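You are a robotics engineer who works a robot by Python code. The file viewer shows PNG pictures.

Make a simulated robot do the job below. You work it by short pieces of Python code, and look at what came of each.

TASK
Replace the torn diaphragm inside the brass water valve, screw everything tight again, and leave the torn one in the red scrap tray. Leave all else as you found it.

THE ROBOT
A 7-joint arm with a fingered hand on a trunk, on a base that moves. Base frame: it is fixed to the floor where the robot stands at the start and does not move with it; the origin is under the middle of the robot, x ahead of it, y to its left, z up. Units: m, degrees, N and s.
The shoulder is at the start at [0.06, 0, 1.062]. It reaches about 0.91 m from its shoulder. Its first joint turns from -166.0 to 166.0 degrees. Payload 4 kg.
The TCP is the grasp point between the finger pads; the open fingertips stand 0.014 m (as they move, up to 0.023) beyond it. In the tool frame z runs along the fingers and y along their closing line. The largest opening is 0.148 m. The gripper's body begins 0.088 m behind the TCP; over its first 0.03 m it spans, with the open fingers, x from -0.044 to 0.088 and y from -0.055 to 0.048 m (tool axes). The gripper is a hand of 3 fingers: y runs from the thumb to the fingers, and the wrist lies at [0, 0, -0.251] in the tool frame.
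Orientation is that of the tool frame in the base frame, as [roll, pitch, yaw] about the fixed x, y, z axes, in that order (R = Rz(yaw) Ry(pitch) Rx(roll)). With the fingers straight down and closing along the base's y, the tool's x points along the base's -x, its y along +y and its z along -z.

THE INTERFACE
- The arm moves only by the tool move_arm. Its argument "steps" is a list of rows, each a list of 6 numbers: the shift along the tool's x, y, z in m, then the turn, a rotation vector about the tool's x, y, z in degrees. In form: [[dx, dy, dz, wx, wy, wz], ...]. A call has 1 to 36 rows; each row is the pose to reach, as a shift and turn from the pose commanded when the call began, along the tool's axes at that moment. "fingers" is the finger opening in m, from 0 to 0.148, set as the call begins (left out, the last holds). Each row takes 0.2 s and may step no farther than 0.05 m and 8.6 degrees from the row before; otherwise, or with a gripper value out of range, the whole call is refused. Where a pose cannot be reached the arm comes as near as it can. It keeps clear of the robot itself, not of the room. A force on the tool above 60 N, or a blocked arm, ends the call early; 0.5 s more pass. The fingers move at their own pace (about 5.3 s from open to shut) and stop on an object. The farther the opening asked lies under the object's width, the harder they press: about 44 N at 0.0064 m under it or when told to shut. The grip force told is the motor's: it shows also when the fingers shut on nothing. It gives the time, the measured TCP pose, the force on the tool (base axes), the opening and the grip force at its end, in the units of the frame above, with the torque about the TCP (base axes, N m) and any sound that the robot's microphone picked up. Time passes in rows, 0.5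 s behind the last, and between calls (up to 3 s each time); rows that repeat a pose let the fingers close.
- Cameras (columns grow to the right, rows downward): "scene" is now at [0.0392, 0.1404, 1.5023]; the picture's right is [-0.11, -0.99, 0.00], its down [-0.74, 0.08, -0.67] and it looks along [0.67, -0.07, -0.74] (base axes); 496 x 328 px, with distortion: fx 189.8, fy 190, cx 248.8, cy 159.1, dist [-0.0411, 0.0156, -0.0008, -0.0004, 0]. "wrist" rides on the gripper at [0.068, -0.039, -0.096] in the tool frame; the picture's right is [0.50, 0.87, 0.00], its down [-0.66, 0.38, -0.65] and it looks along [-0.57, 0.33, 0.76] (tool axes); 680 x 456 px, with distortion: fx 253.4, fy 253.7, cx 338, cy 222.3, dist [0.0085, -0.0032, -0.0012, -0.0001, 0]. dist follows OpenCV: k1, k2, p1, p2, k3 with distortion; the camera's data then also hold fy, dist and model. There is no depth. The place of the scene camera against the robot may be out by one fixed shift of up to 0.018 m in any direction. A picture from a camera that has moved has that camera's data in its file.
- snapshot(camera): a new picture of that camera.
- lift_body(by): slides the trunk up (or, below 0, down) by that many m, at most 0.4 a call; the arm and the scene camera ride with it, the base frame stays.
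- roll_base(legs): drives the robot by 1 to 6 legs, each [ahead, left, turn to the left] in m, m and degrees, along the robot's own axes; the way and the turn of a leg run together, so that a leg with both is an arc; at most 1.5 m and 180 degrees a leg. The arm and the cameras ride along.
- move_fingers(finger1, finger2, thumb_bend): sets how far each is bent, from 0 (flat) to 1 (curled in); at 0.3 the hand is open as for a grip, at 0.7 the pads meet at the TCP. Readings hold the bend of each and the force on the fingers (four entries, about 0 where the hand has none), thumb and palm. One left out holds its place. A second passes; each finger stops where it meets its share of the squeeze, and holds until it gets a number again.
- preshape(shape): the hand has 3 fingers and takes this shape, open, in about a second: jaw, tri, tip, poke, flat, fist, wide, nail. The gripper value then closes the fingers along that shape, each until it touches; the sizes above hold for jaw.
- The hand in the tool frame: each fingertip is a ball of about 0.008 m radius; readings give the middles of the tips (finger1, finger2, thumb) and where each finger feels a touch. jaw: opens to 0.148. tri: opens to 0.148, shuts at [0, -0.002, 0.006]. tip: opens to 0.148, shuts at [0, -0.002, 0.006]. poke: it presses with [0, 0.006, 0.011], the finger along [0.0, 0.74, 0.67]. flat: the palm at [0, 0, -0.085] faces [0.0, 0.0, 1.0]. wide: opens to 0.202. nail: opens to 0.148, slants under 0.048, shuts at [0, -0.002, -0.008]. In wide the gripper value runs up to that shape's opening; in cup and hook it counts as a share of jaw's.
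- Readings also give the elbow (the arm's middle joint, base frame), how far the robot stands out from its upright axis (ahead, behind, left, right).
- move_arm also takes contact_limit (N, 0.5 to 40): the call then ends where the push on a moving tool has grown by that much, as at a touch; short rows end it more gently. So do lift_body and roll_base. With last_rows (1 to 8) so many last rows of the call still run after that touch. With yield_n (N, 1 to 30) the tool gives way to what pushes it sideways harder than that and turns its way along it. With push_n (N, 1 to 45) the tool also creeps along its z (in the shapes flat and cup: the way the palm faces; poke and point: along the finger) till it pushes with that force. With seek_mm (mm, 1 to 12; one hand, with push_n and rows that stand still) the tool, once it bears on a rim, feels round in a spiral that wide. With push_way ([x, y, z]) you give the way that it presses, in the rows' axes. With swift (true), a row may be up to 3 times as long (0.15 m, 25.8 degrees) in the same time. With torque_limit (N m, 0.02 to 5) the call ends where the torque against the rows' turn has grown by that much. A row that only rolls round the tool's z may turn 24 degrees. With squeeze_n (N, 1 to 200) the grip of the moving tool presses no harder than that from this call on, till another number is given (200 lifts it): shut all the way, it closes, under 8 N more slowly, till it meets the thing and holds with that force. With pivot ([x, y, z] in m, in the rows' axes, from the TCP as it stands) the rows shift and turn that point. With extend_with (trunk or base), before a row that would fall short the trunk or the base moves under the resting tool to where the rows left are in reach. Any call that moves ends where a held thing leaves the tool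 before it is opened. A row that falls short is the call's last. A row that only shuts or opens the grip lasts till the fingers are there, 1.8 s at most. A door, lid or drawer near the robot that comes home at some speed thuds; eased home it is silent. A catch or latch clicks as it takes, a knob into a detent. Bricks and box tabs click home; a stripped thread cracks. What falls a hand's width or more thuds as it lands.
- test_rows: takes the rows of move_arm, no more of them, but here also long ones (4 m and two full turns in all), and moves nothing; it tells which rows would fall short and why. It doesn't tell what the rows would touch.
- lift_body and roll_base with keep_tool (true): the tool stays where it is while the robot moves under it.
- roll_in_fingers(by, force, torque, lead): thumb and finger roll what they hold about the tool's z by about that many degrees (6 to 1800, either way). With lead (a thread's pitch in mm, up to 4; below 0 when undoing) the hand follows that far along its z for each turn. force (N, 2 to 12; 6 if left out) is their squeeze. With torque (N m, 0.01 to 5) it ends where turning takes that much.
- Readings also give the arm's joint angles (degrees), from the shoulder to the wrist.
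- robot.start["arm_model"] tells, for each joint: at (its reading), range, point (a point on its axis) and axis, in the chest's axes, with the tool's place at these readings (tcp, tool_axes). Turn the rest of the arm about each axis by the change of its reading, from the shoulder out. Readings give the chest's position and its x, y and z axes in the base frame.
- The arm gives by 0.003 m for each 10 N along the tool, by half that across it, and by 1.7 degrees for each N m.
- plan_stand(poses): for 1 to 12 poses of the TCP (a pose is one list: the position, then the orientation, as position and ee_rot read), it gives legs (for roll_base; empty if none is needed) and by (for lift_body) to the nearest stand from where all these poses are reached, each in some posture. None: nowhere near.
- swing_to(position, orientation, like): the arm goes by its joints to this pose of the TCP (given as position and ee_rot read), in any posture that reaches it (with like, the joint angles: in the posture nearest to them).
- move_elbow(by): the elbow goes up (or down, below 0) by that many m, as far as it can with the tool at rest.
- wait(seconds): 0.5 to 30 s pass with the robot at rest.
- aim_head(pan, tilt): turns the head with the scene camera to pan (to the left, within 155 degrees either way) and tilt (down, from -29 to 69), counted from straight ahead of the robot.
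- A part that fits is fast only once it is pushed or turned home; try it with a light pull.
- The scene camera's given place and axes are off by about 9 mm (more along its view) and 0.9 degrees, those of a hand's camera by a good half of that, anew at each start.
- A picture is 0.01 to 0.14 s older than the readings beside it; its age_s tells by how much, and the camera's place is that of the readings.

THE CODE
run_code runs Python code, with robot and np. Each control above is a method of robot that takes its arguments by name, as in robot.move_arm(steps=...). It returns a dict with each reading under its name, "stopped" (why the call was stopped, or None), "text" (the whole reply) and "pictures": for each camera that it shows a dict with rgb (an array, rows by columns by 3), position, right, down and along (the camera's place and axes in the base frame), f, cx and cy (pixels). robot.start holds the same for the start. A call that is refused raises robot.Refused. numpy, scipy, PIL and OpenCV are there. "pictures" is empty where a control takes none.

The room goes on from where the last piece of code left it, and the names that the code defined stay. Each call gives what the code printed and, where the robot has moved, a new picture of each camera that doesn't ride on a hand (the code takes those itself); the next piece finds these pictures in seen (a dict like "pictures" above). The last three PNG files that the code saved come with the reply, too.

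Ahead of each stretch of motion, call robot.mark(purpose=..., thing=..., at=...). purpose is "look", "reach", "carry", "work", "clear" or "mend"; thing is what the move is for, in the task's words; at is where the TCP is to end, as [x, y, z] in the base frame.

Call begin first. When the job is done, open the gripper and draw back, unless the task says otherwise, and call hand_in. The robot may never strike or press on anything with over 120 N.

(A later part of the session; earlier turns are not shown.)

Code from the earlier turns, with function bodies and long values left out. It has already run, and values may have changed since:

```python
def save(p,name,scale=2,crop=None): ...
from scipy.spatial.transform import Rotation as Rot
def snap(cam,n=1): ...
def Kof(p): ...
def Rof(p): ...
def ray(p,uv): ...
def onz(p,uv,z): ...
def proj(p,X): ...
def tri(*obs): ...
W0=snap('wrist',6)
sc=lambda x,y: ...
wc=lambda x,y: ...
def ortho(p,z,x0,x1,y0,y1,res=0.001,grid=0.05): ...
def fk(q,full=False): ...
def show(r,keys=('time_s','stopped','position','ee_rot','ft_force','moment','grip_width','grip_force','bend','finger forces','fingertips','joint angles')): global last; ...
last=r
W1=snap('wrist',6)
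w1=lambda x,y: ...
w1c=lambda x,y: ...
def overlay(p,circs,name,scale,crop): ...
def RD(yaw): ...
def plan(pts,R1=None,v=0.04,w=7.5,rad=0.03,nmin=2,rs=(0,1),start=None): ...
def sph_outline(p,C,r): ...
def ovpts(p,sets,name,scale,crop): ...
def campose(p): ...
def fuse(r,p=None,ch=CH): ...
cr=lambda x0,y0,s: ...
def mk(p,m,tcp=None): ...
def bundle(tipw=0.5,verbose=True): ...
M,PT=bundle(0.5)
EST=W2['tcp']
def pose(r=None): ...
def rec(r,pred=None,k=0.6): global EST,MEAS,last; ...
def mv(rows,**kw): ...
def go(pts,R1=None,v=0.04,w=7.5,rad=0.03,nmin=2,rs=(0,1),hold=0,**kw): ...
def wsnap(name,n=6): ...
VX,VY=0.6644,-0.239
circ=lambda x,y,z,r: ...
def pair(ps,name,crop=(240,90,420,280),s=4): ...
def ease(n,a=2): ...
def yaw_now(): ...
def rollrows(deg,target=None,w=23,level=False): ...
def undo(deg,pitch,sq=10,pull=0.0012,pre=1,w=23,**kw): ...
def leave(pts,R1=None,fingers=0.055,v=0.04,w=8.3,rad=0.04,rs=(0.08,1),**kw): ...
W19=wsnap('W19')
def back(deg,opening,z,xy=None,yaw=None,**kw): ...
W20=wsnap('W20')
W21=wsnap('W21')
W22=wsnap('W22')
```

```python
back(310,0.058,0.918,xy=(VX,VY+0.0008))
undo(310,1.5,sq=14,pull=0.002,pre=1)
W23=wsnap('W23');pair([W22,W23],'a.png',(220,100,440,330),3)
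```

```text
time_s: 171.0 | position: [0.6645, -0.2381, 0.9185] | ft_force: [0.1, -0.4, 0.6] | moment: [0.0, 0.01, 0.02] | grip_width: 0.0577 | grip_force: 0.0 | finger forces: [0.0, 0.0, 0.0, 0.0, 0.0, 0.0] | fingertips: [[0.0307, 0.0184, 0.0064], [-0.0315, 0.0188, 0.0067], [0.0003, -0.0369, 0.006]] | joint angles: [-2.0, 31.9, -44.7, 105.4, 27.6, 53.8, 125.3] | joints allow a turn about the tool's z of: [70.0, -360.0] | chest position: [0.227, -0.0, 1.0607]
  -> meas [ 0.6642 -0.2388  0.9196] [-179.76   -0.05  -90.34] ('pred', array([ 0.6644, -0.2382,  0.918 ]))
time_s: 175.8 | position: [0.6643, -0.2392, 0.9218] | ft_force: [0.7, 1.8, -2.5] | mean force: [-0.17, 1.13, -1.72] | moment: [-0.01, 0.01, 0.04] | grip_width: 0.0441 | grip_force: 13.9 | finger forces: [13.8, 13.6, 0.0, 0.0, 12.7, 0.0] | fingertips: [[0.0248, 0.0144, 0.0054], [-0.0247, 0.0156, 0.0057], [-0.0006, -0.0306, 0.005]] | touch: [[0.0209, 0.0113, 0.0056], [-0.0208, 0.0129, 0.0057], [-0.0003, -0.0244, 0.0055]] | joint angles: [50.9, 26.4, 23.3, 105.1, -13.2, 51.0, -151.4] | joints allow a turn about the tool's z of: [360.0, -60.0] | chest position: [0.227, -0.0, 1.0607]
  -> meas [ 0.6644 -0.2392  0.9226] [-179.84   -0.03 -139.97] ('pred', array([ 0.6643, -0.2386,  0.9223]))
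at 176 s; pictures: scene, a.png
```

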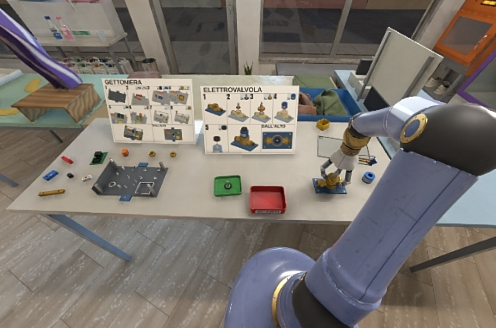

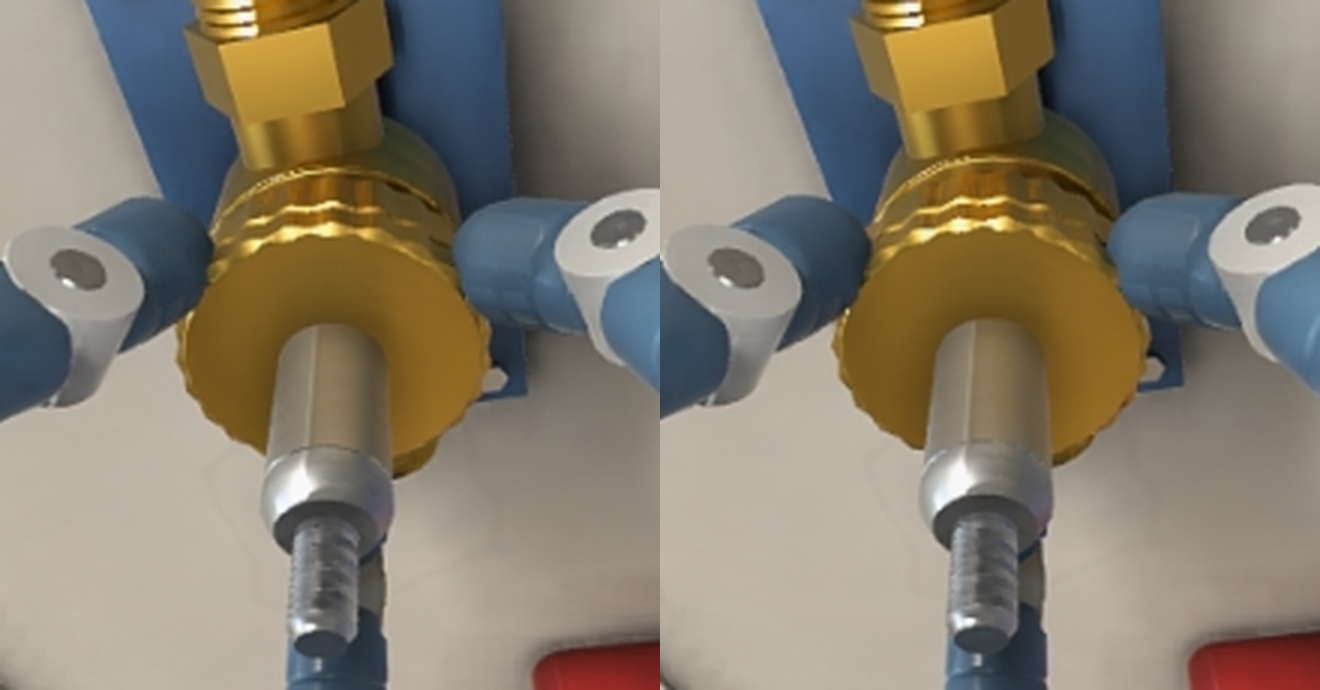

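```python
BON=np.array([0.755,-0.115])
robot.mark(purpose='carry',thing='brass bonnet',at=[*BON,0.878])
go([[VX,VY,0.98]],None,v=0.007,contact_limit=5)
W24=wsnap('W24');pair([W23,W24],'a.png',(220,60,440,330),3)
S3=snap('scene',6);save(S3,'c.png',12,(300,140,380,205))
```

```text
time_s: 178.8 | position: [0.6641, -0.2387, 0.98] | ft_force: [-0.1, 0.6, -2.2] | moment: [-0.04, 0.02, 0.01] | grip_width: 0.0441 | grip_force: 13.3 | finger forces: [13.6, 13.5, 0.1, 0.0, 12.5, 0.0] | fingertips: [[0.0248, 0.0144, 0.0054], [-0.0247, 0.0156, 0.0057], [-0.0006, -0.0306, 0.005]] | touch: [[0.021, 0.0121, 0.0049], [-0.0212, 0.0132, 0.0062], [-0.0001, -0.0244, 0.0052]] | joint angles: [52.1, 21.6, 24.7, 100.8, -10.4, 59.6, -153.6] | joints allow a turn about the tool's z of: [360.0, -20.0] | chest position: [0.2269, -0.0, 1.0607]
  -> meas [ 0.6643 -0.2388  0.9805] [-179.81   -0.04 -140.1 ] ('pred', array([ 0.6644, -0.239 ,  0.98  ]))
at 179 s; pictures: scene, a.png, c.png
```

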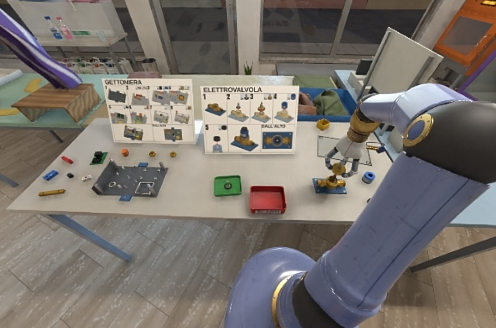

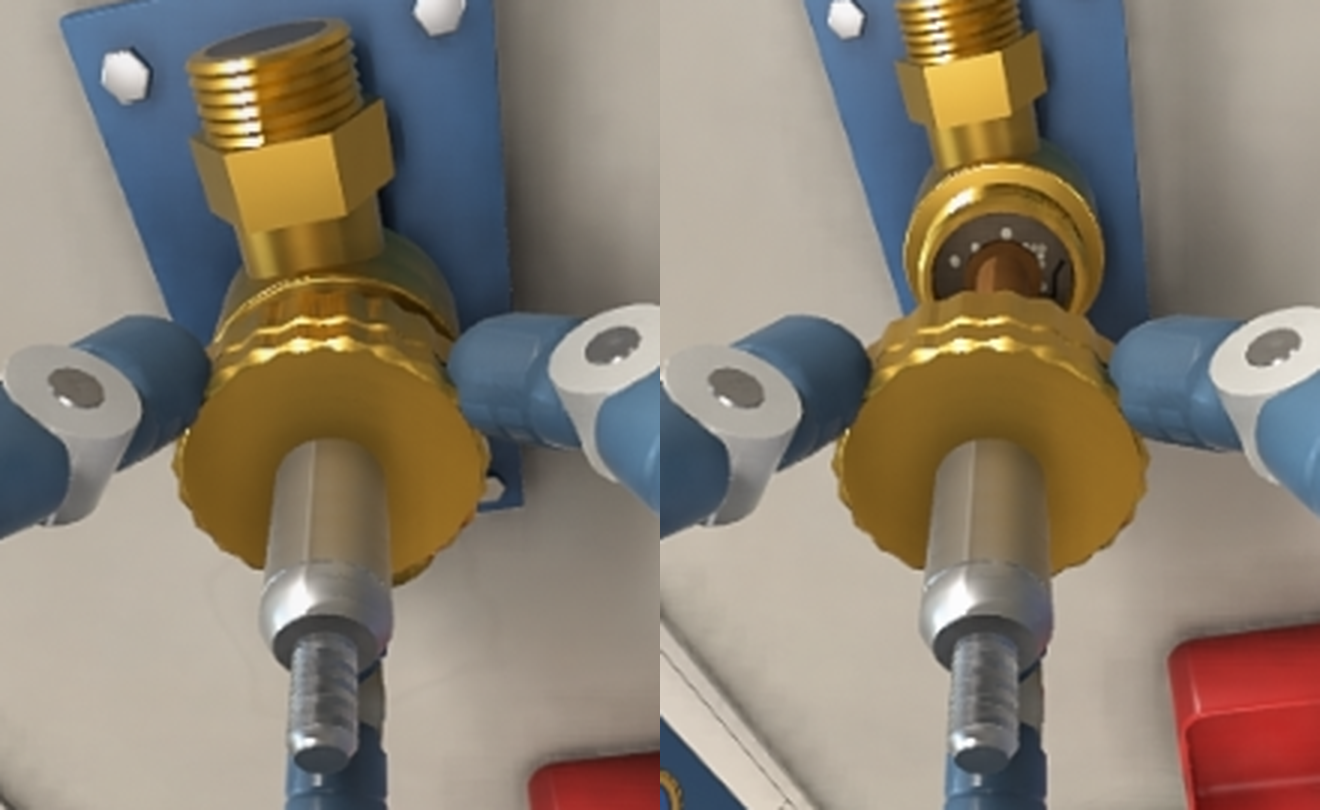

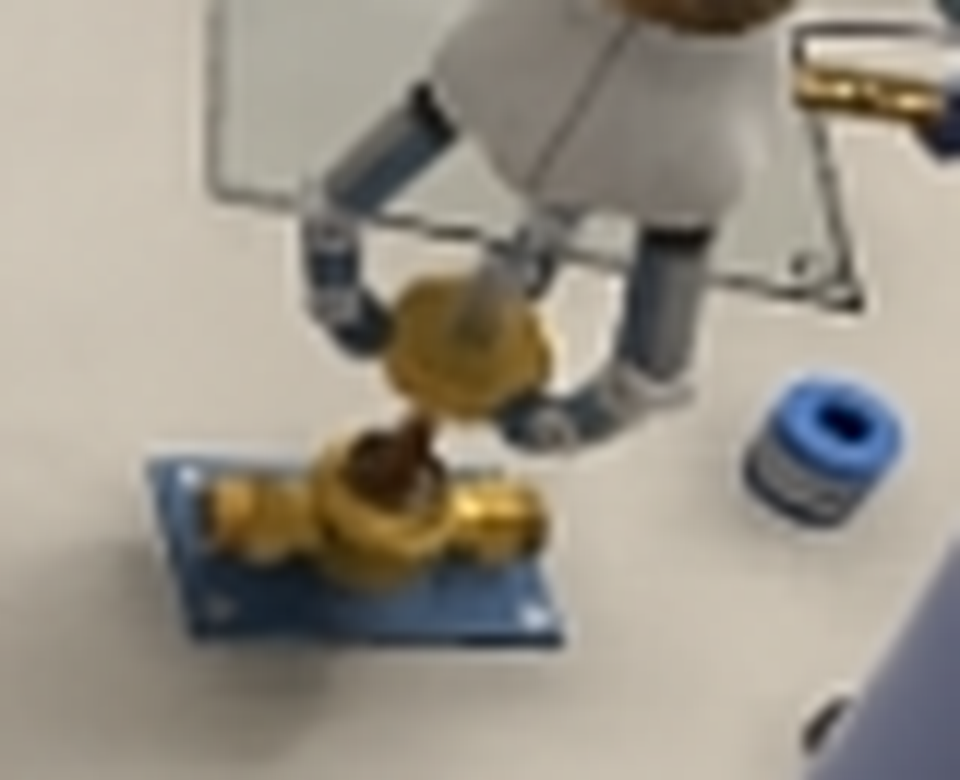

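```python
go([[*BON,0.98],[*BON,0.888]],215,rad=0.05)
go([[*BON,0.872]],215,v=0.0015,contact_limit=3)
W25=wsnap('W25');save(W25,'a.png',2)
```

```text
time_s: 181.3 | position: [0.7555, -0.1153, 0.887] | ft_force: [0.6, -0.4, -0.6] | moment: [0.01, 0.0, 0.03] | grip_width: 0.0441 | grip_force: 14.1 | finger forces: [13.6, 13.6, 0.1, 0.0, 12.4, 0.0] | fingertips: [[0.0248, 0.0144, 0.0054], [-0.0247, 0.0156, 0.0057], [0.0006, -0.0299, 0.0049]] | touch: [[0.0206, 0.0122, 0.006], [-0.0208, 0.0126, 0.0057], [-0.0009, -0.0243, 0.005]] | joint angles: [31.1, 35.3, 23.4, 97.9, -17.5, 50.5, -125.1] | joints allow a turn about the tool's z of: [360.0, -80.0] | chest position: [0.227, -0.0, 1.0607]
  -> meas [ 0.7552 -0.115   0.8875] [ 179.97   -0.14 -145.13] ('pred', array([ 0.755, -0.115,  0.888]))
time_s: 184.1 | position: [0.7544, -0.115, 0.8762] | ft_force: [-1.0, 0.1, -1.0] | moment: [0.0, 0.01, 0.0] | grip_width: 0.0442 | grip_force: 13.4 | finger forces: [13.6, 13.9, 0.0, 0.1, 13.4, 0.1] | fingertips: [[0.0248, 0.0144, 0.0054], [-0.0256, 0.0139, 0.0051], [0.0002, -0.0305, 0.0051]] | touch: [[0.0199, 0.0119, 0.0061], [-0.0212, 0.0112, 0.0062], [-0.0005, -0.0249, 0.0048]] | joint angles: [30.8, 36.3, 23.0, 98.2, -18.0, 49.3, -124.7] | joints allow a turn about the tool's z of: [360.0, -80.0] | chest position: [0.227, -0.0, 1.0607] | stopped in row 12: the force on the tool changed by as much as was asked; the commanded pose now lies on the row's line, as far along as the tool got
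  -> meas [ 0.7551 -0.1152  0.8775] [ 179.93   -0.15 -145.17] ('pred', array([ 0.755, -0.115,  0.872]))
at 184 s; pictures: scene, a.png
```

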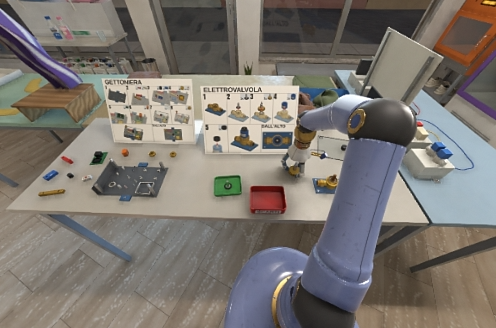

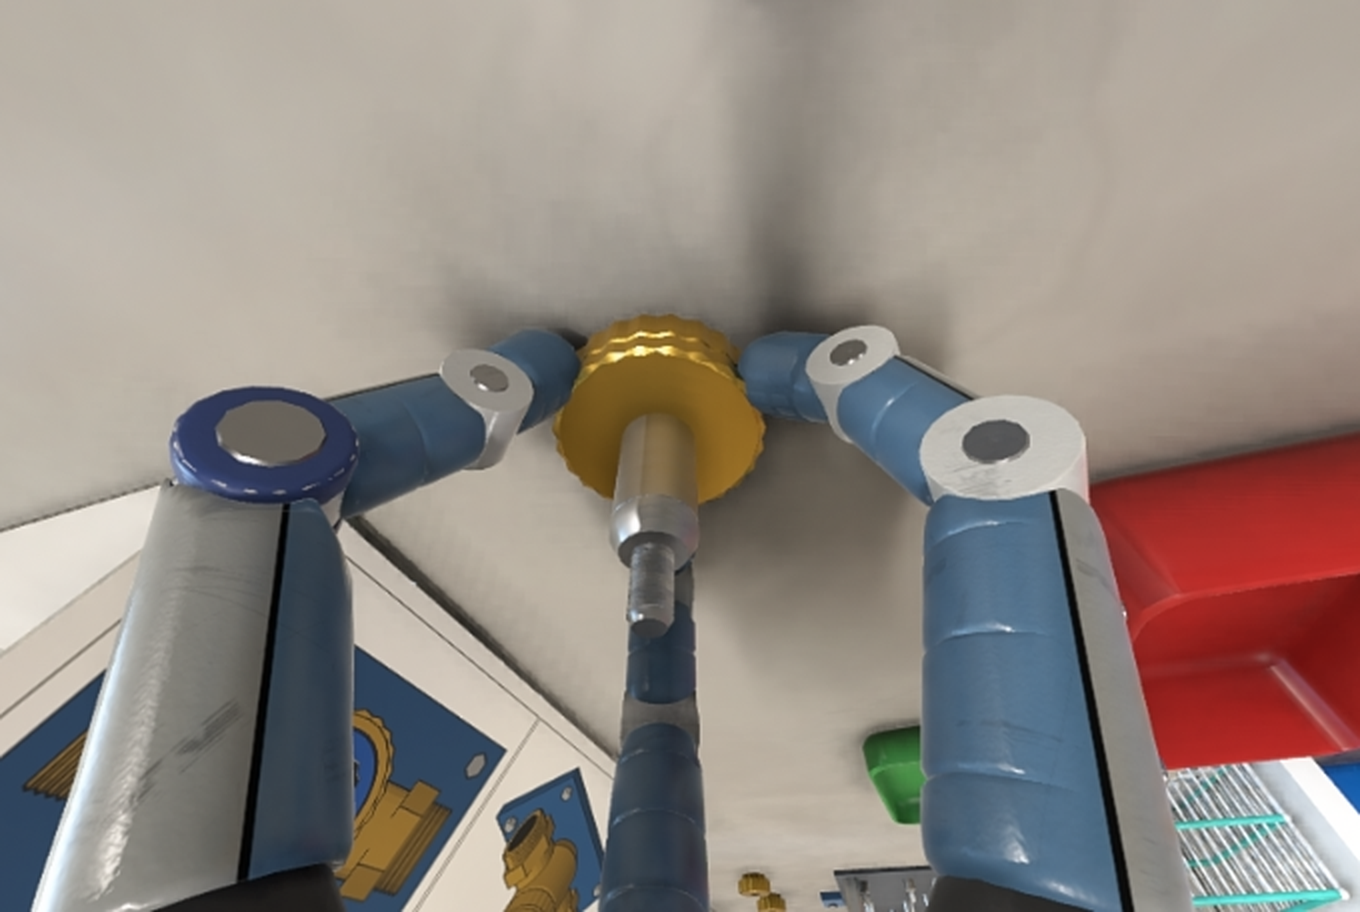

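```python
BONP=EST[0].copy()
robot.mark(purpose='reach',thing='torn diaphragm',at=[VX,VY,0.928])
leave([[*BON,0.975],[VX+0.01,VY+0.012,0.98],[VX,VY,0.962]],215,fingers=0.056,rad=0.035)
W26=wsnap('W26');c=mk(W26,M)
ovpts(c,[circ(VX,VY,0.935,0.005),circ(VX,VY,0.906,0.017),circ(VX,VY,0.898,0.015),circ(VX,VY,0.900,0.023)],'a.png',7,(240,70,430,250))
save(W26,'b.png',7,(240,70,430,250))
```

```text
time_s: 187.6 | position: [0.665, -0.2397, 0.9605] | ft_force: [-0.8, 0.8, -0.3] | moment: [-0.01, 0.02, -0.02] | grip_width: 0.0563 | grip_force: 0.0 | finger forces: [0.1, 0.0, 0.1, 0.0, 0.0, 0.1] | fingertips: [[0.0313, 0.0177, 0.0062], [-0.0314, 0.0181, 0.0064], [0.0002, -0.0364, 0.0057]] | joint angles: [51.1, 23.0, 23.4, 102.3, -10.8, 56.8, -148.8] | joints allow a turn about the tool's z of: [360.0, -60.0] | chest position: [0.2269, -0.0001, 1.0607]
  -> meas [ 0.6645 -0.2398  0.9614] [-179.89   -0.   -144.63] ('pred', array([ 0.6644, -0.239 ,  0.962 ]))
at 188 s; pictures: scene, a.png, b.png
```

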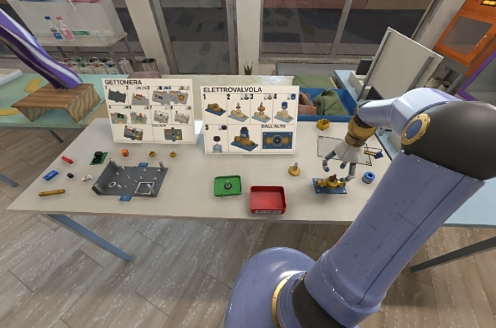

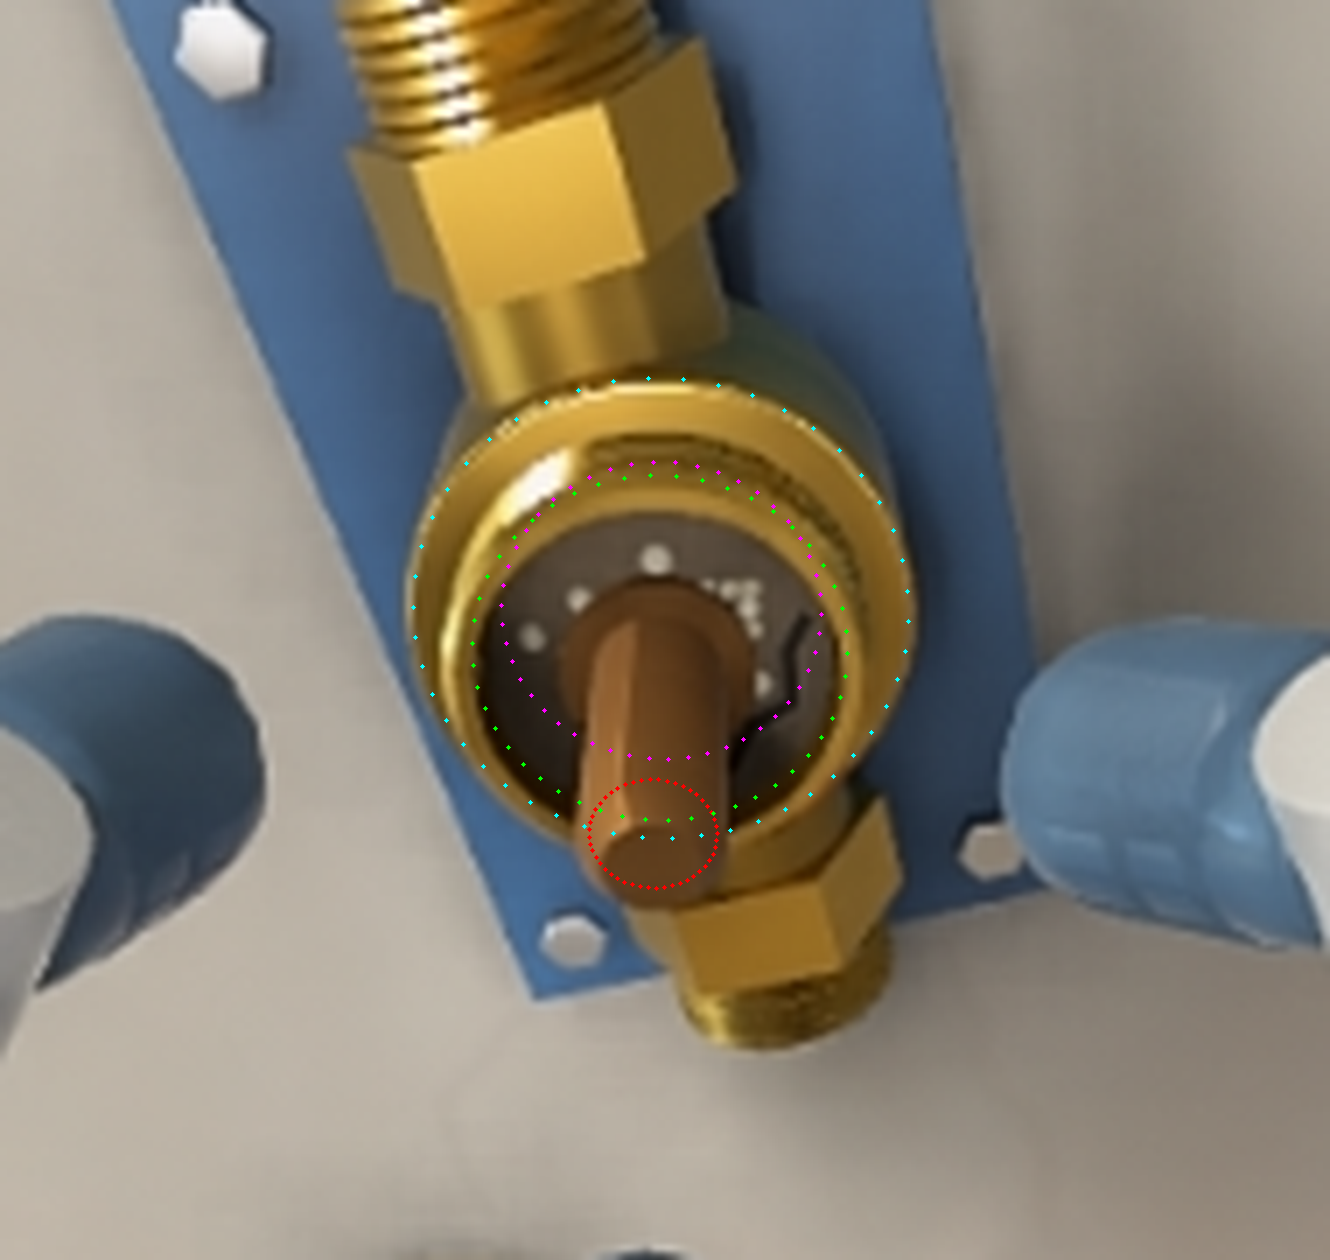

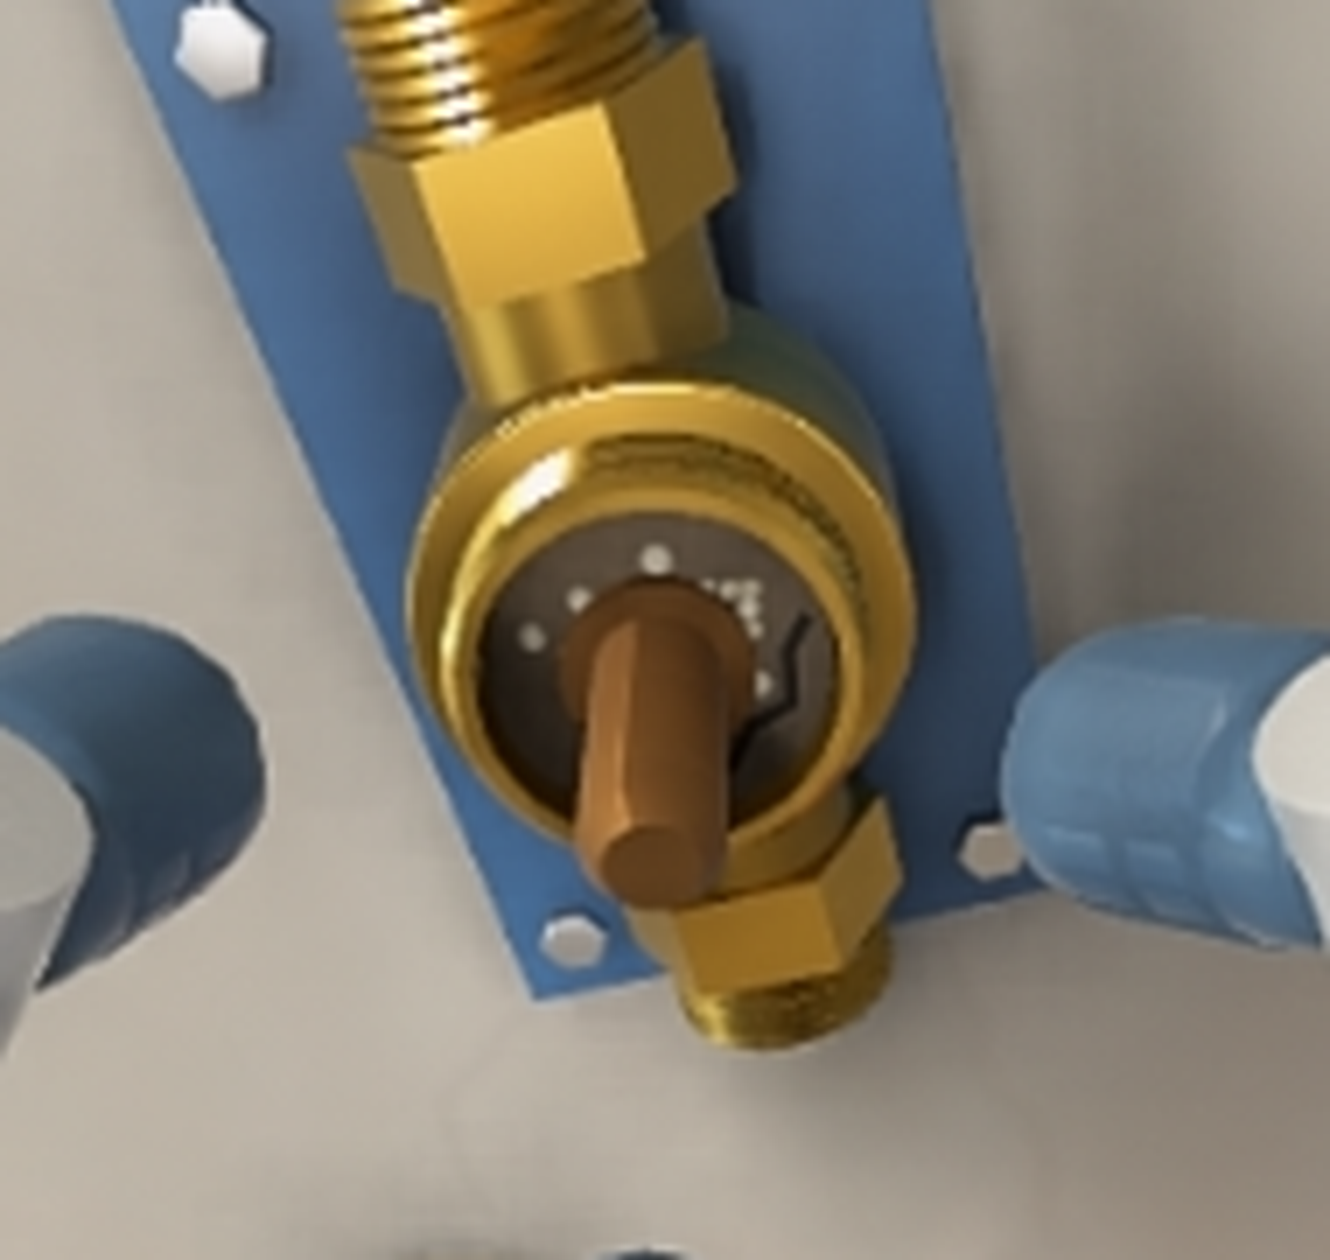

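```python
c0,c1=mk(W0,M),mk(W1,M);h=cr(0,0,2)
for n,a,b in [('FR',(915,472),(962,350)),('BL',(903,606),(1055,528))]:
    print(n,tri((c1,h(*a)),(c0,wc(*b))))
print(onz(c1,h(797,545),0.9),onz(c0,wc(1212,455),0.9))
go([[VX,VY,0.935]],215,v=0.007,fingers=0.022)
mv([[0]*6]*2,fingers=0,squeeze_n=10)
W27=wsnap('W27')
robot.mark(purpose='carry',thing='torn diaphragm',at=[0.62,0.03,0.9])
if 0.005<last['grip_width']<0.016:
    go([[VX,VY,0.955]],215,v=0.007,contact_limit=6)
W28=wsnap('W28');pair([W27,W28],'a.png')
```

```text
FR (array([ 0.5639, -0.034 ,  0.9076]), [0.0013, 0.0013])
BL (array([0.6795, 0.0836, 0.898 ]), [0.0011, 0.0011])
[ 0.65915844 -0.04168017  0.9       ] [0.59181551 0.0962811  0.9       ]
time_s: 189.5 | position: [0.6648, -0.2383, 0.9341] | ft_force: [0.7, -0.1, 0.3] | moment: [-0.02, 0.01, 0.03] | grip_width: 0.0223 | grip_force: 0.1 | finger forces: [0.0, 0.0, 0.0, 0.1, 0.0, 0.1] | fingertips: [[0.0151, 0.0083, 0.0047], [-0.0149, 0.0092, 0.0048], [0.0005, -0.0182, 0.0053]] | joint angles: [50.4, 25.2, 22.7, 104.4, -12.1, 52.7, -147.6] | joints allow a turn about the tool's z of: [360.0, -60.0] | chest position: [0.2269, -0.0, 1.0607]
  -> meas [ 0.6644 -0.2386  0.9343] [-179.9    -0.07 -144.64] ('pred', array([ 0.6644, -0.239 ,  0.935 ]))
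time_s: 190.8 | position: [0.6641, -0.2394, 0.9336] | ft_force: [-0.1, 0.4, -0.8] | mean force: [0.16, -0.28, 0.42] | moment: [0.01, -0.02, 0.02] | grip_width: 0.0072 | grip_force: 7.1 | finger forces: [6.3, 7.0, 0.1, 0.0, 6.4, 0.0] | fingertips: [[0.0099, 0.0063, 0.0054], [-0.0096, 0.0059, 0.0057], [-0.0002, -0.0125, 0.0054]] | touch: [[0.0044, 0.002, 0.0064], [-0.0044, 0.0034, 0.0059], [0.0003, -0.0062, 0.0066]] | joint angles: [50.3, 25.2, 22.6, 104.4, -12.0, 52.6, -147.1] | joints allow a turn about the tool's z of: [360.0, -60.0] | chest position: [0.2269, -0.0, 1.0607]
  -> meas [ 0.6637 -0.2389  0.9339] [-179.96   -0.04 -145.17] ('pred', array([ 0.6644, -0.2387,  0.9346]))
time_s: 192.4 | position: [0.6643, -0.2395, 0.9549] | ft_force: [-0.2, -0.5, -0.2] | moment: [0.04, -0.01, 0.0] | grip_width: 0.0072 | grip_force: 6.7 | finger forces: [6.2, 6.9, 0.0, 0.0, 6.5, 0.1] | fingertips: [[0.0099, 0.0063, 0.0054], [-0.0096, 0.0059, 0.0057], [-0.0002, -0.0125, 0.0054]] | touch: [[0.0048, 0.0033, 0.0057], [-0.0047, 0.003, 0.0061], [0.0001, -0.0053, 0.0054]] | joint angles: [50.8, 23.5, 23.1, 102.8, -11.1, 55.8, -148.0] | joints allow a turn about the tool's z of: [360.0, -60.0] | chest position: [0.2269, -0.0, 1.0607]
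  -> meas [ 0.6647 -0.2397  0.955 ] [-179.84   -0.04 -145.14] ('pred', array([ 0.6644, -0.239 ,  0.955 ]))
at 192 s; pictures: scene, a.png
```

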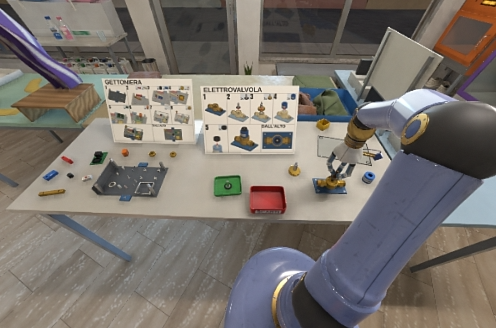

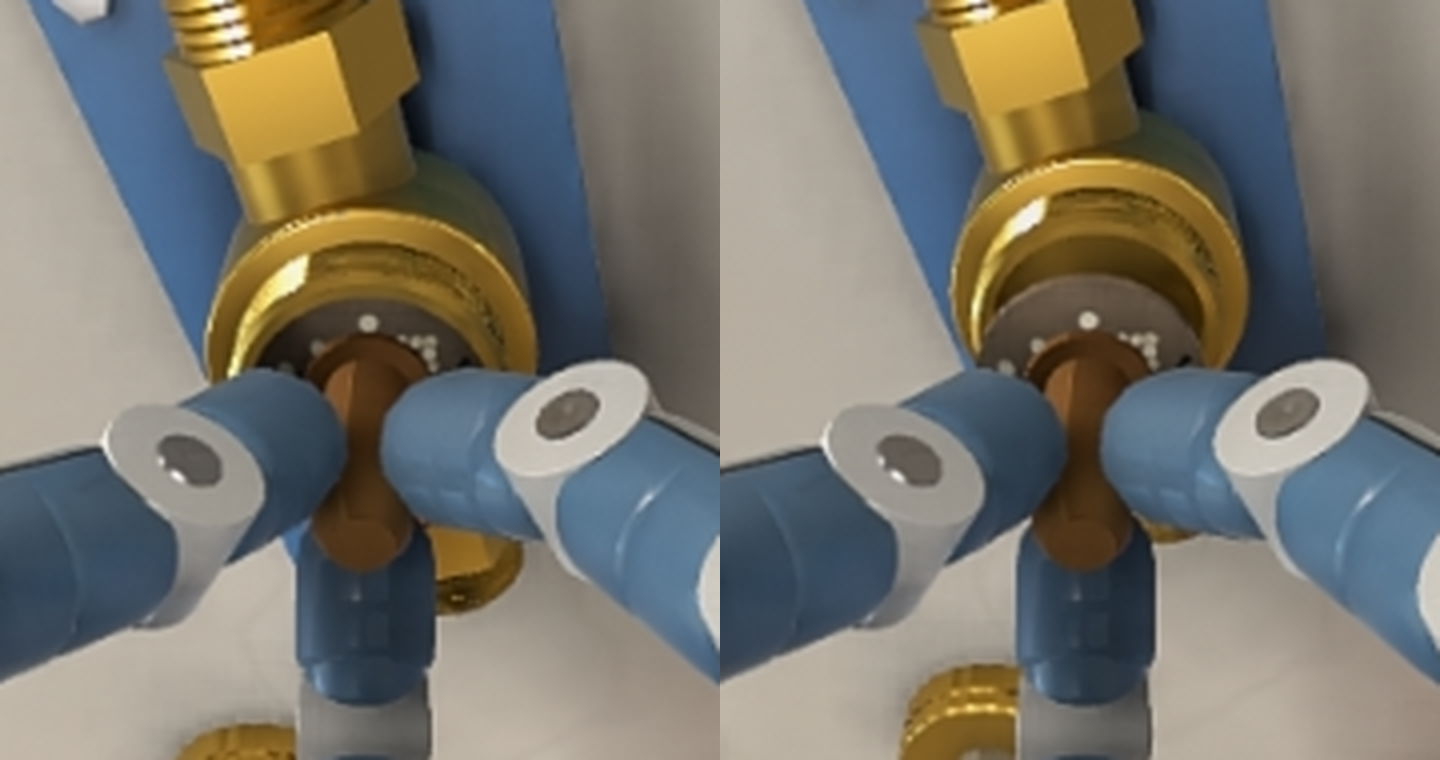

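```python
robot.mark(purpose='carry',thing='torn diaphragm to the red scrap tray',at=[0.633,0.026,0.897])
go([[VX-0.003,VY+0.02,0.972],[0.633,0.02,0.972],[0.633,0.026,0.94]],201,rad=0.03)
W29=wsnap('W29');save(W29,'a.png',2)
save(ortho(mk(W29,M),0.902,0.53,0.75,-0.08,0.14,res=0.00025,grid=0.02),'b.png',1)
```

```text
time_s: 195.1 | position: [0.6311, 0.0252, 0.9408] | ft_force: [-1.1, -0.3, -0.9] | moment: [0.03, 0.01, -0.01] | grip_width: 0.0077 | grip_force: 10.0 | finger forces: [8.6, 9.2, 0.0, 0.1, 9.5, 0.0] | fingertips: [[0.0096, 0.0045, 0.0051], [-0.0103, 0.0048, 0.0059], [-0.0003, -0.0113, 0.0056]] | touch: [[0.005, 0.002, 0.0066], [-0.0051, 0.0015, 0.0056], [-0.0002, -0.0055, 0.0058]] | joint angles: [26.4, 10.1, 33.3, 125.4, -7.9, 46.2, -99.0] | joints allow a turn about the tool's z of: [280.0, -130.0] | chest position: [0.2268, -0.0, 1.0607]
  -> meas [0.6315 0.0263 0.941 ] [-179.84    0.17 -158.94] ('pred', array([0.633, 0.026, 0.94 ]))
at 195 s; pictures: scene, a.png, b.png
```

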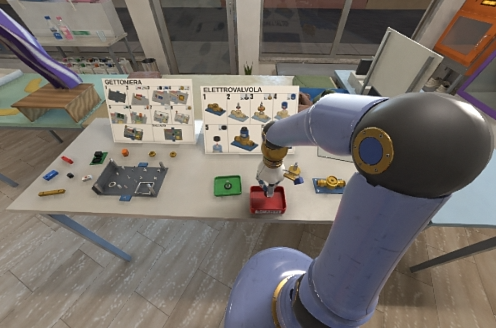

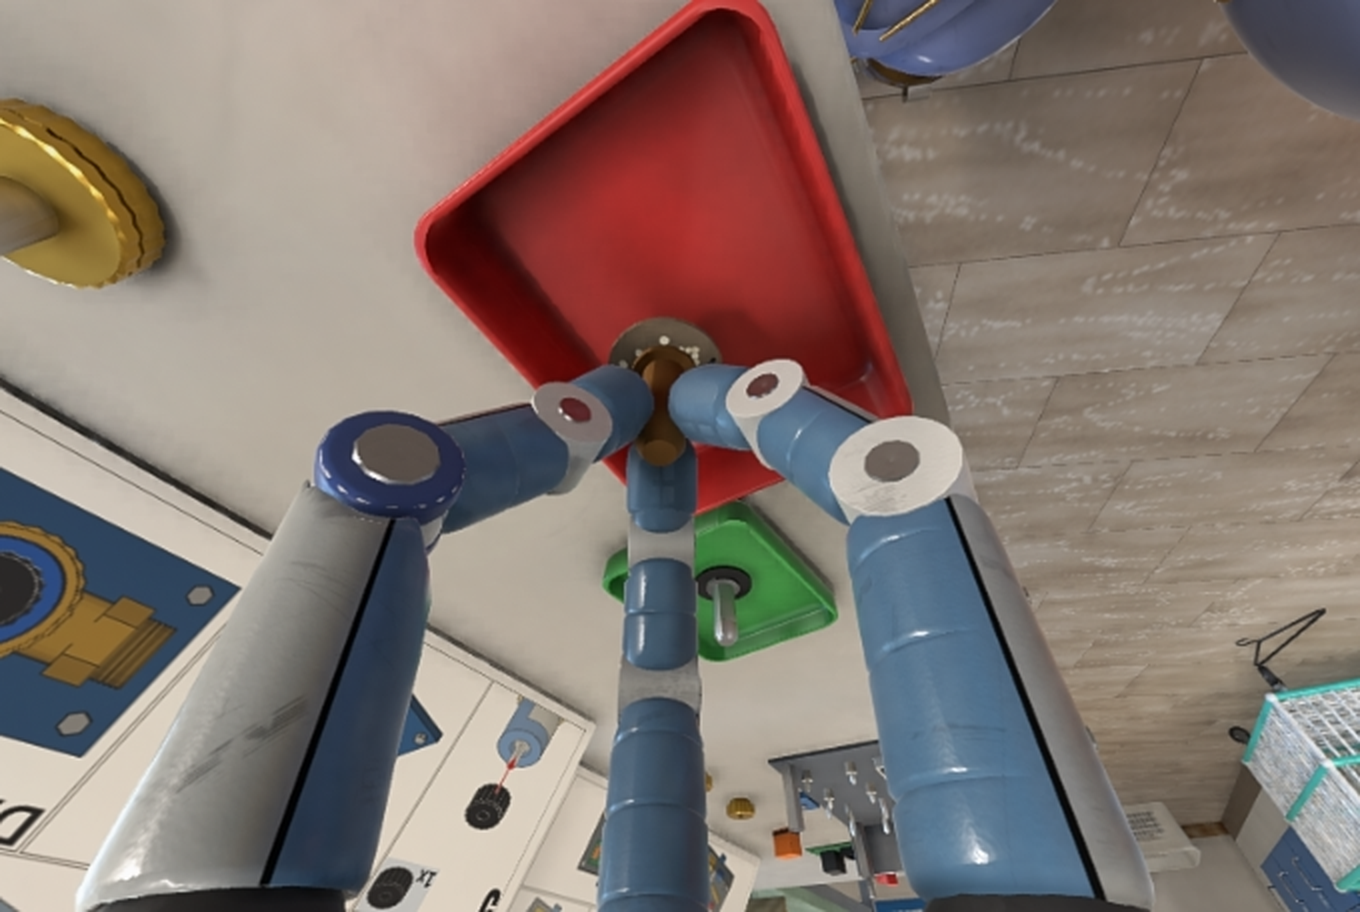

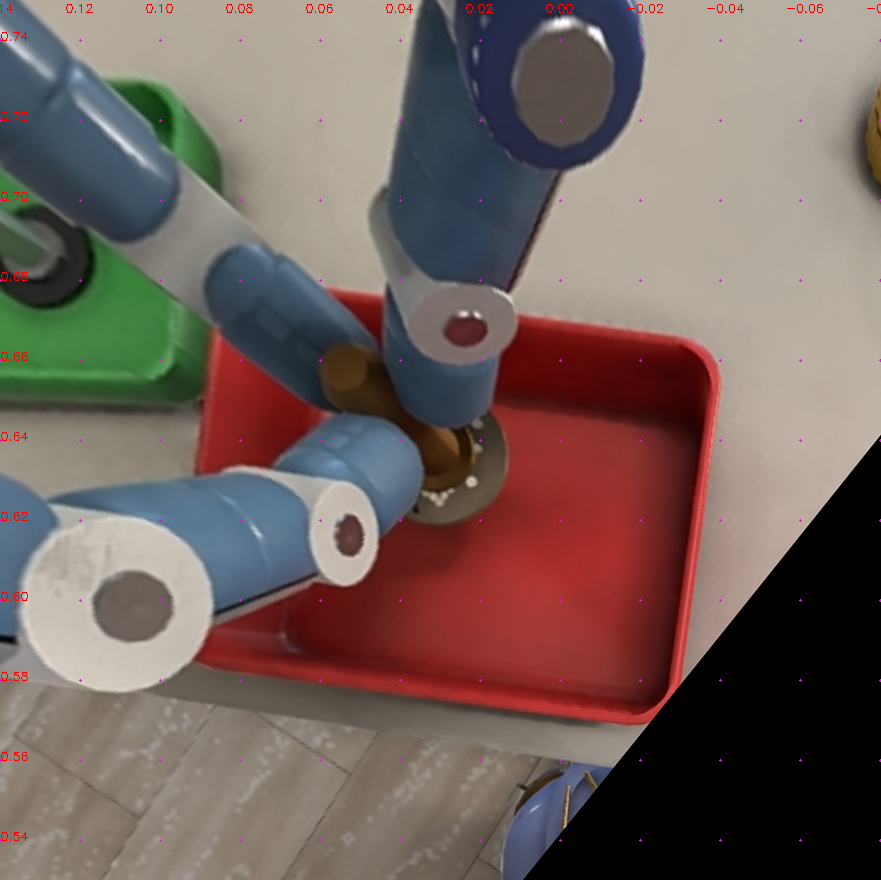

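```python
rows=plan([[0.631,0.027,0.904]],201,v=0.012)
e=rows[-1];rows+=[[e[0],e[1],e[2]+0.0015*i,*e[3:]] for i in range(1,9)]
mv(rows,contact_limit=2.5)
W30=wsnap('W30');save(W30,'a.png',2)
print(tri((mk(W29,M),h(726,638)),(c1,w1c(183,640)),(c0,wc(1168,600))),onz(mk(W29,M),h(726,638),0.902),onz(mk(W29,M),h(723,583),0.867))
```

```text
time_s: 198.8 | position: [0.6316, 0.0279, 0.8944] | ft_force: [0.7, 0.4, 1.0] | moment: [0.01, 0.01, 0.0] | grip_width: 0.0078 | grip_force: 10.3 | finger forces: [8.9, 9.8, 0.0, 0.0, 9.8, 0.0] | fingertips: [[0.0096, 0.0045, 0.0051], [-0.0093, 0.0049, 0.0061], [-0.0003, -0.0113, 0.0056]] | touch: [[0.0044, 0.0015, 0.0052], [-0.0047, 0.0022, 0.0054], [-0.0001, -0.006, 0.0058]] | joint angles: [23.5, 16.1, 31.1, 128.1, -13.5, 38.6, -93.8] | joints allow a turn about the tool's z of: [340.0, -120.0] | chest position: [0.2268, 0.0001, 1.0607] | stopped in row 14: the force on the tool changed by as much as was asked; the commanded pose now lies on the row's line, as far along as the tool got
  -> meas [0.6319 0.027  0.8956] [-179.82    0.21 -158.9 ] ('pred', array([0.631, 0.027, 0.892]))
(array([0.7123, 0.1692, 0.9013]), [0.0005, 0.0005, 0.0001]) [0.7109886 0.1678338 0.902    ] [0.71311739 0.17202205 0.867     ]
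at 199 s; pictures: scene, a.png
```

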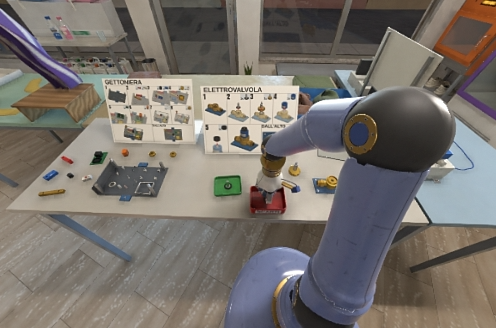

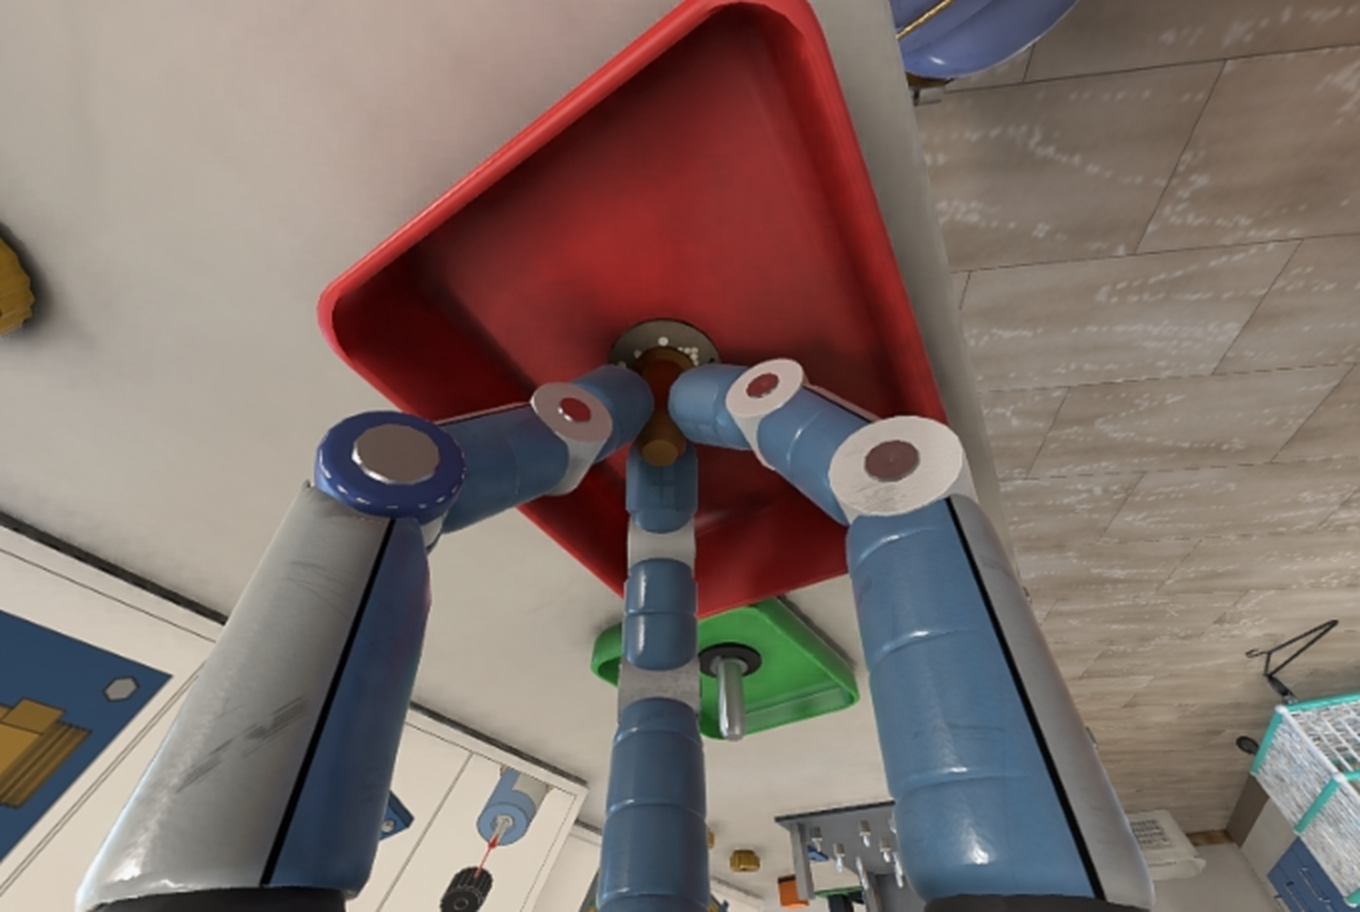

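```python
DX,DY=0.7125,0.170
robot.mark(purpose='reach',thing='new diaphragm',at=[DX,DY,0.896])
P=EST[0]
leave([[P[0],P[1],0.955],[DX,DY,0.955],[DX,DY,0.928]],210,fingers=0.022,rad=0.03)
W31=wsnap('W31');c=mk(W31,M)
ovpts(c,[circ(DX,DY,0.9005,0.004),circ(DX,DY,0.8665,0.015)],'a.png',7,(250,110,410,260))
S4=snap('scene',6);save(S4,'c.png',7,(200,140,385,225))
```

```text
time_s: 202.3 | position: [0.7118, 0.17, 0.9283] | ft_force: [-0.6, 0.6, -0.2] | moment: [0.01, -0.03, -0.01] | grip_width: 0.0217 | grip_force: 0.0 | finger forces: [0.1, 0.0, 0.0, 0.0, 0.1, 0.0] | fingertips: [[0.017, 0.0085, 0.0056], [-0.0172, 0.0089, 0.0055], [0.0004, -0.0193, 0.0061]] | joint angles: [4.6, 30.0, 34.4, 101.6, -19.9, 54.9, -82.2] | joints allow a turn about the tool's z of: [320.0, -120.0] | chest position: [0.2269, 0.0001, 1.0607]
  -> meas [0.712  0.1696 0.9287] [ 179.71   -0.27 -149.98] ('pred', array([0.7125, 0.17  , 0.928 ]))
at 202 s; pictures: scene, a.png, c.png
```

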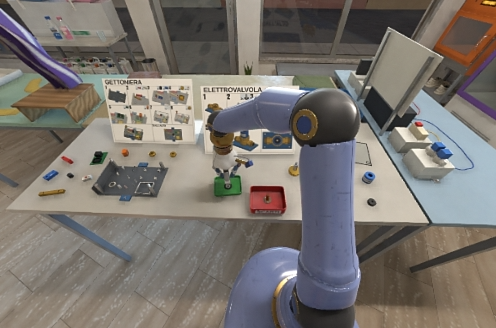

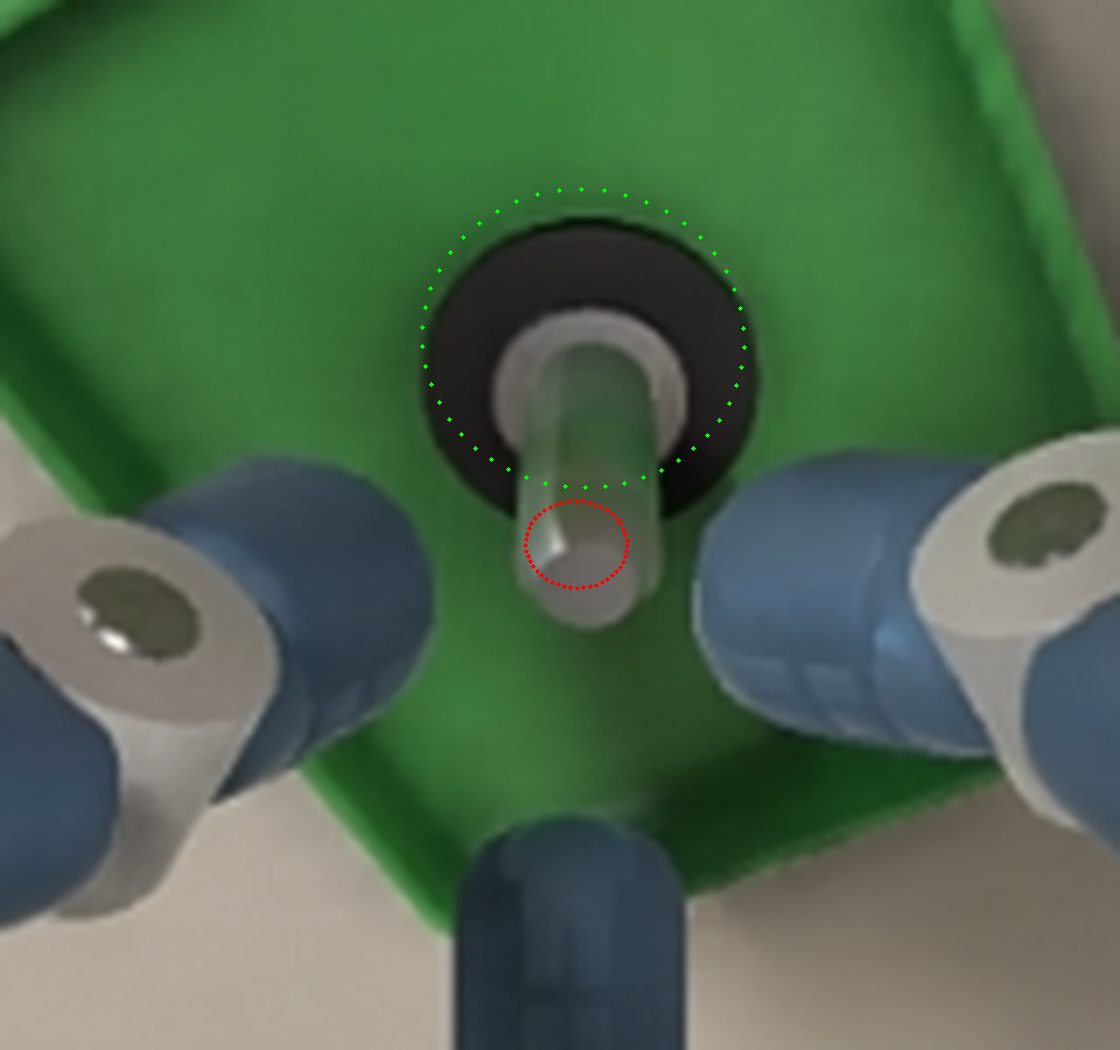

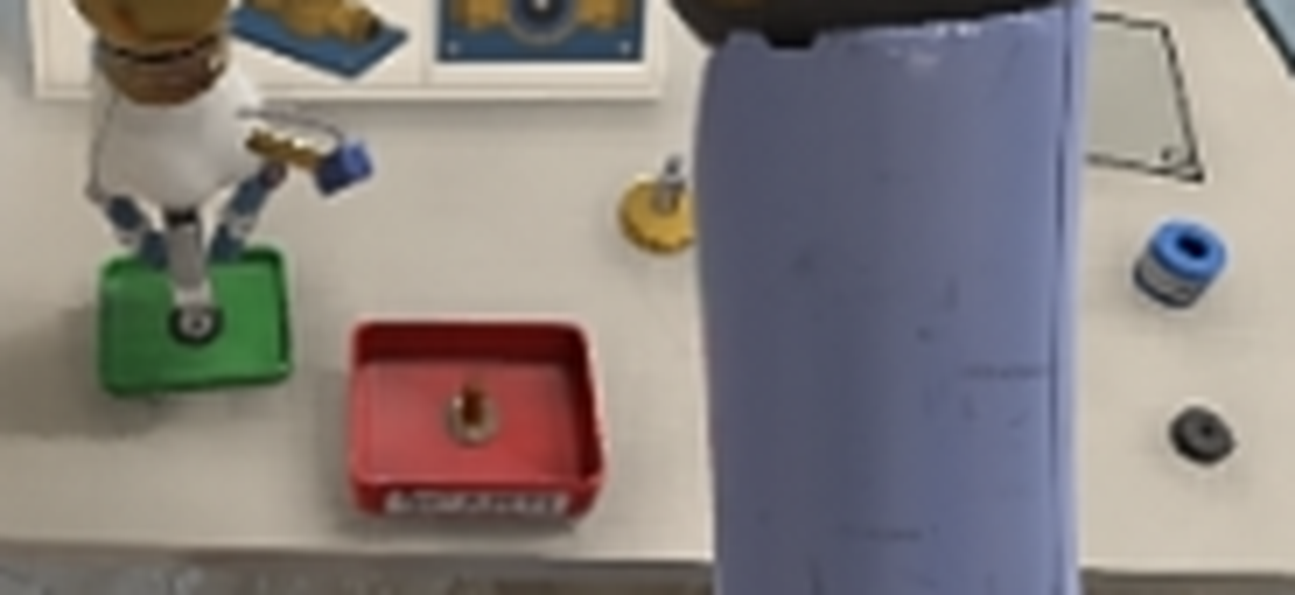

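```python
q=cr(250,110,7)
save(W29,'a.png',14,(330,270,400,335));save(W30,'b.png',14,(330,310,400,380))
print(onz(c,q(588,586),0.9008),onz(c,q(590,378),0.8665),onz(c,q(590,393),0.868))
print(onz(mk(W26,M),cr(240,70,7)(652,866),0.939),onz(mk(W26,M),cr(240,70,7)(657,660),0.9065))
```

```text
[0.71353639 0.17360058 0.9008    ] [0.71354939 0.17305181 0.8665    ] [0.71392205 0.17372399 0.868     ]
[ 0.66448306 -0.23877486  0.939     ] [ 0.66452471 -0.23926735  0.9065    ]
at 202 s; pictures: a.png, b.png
```

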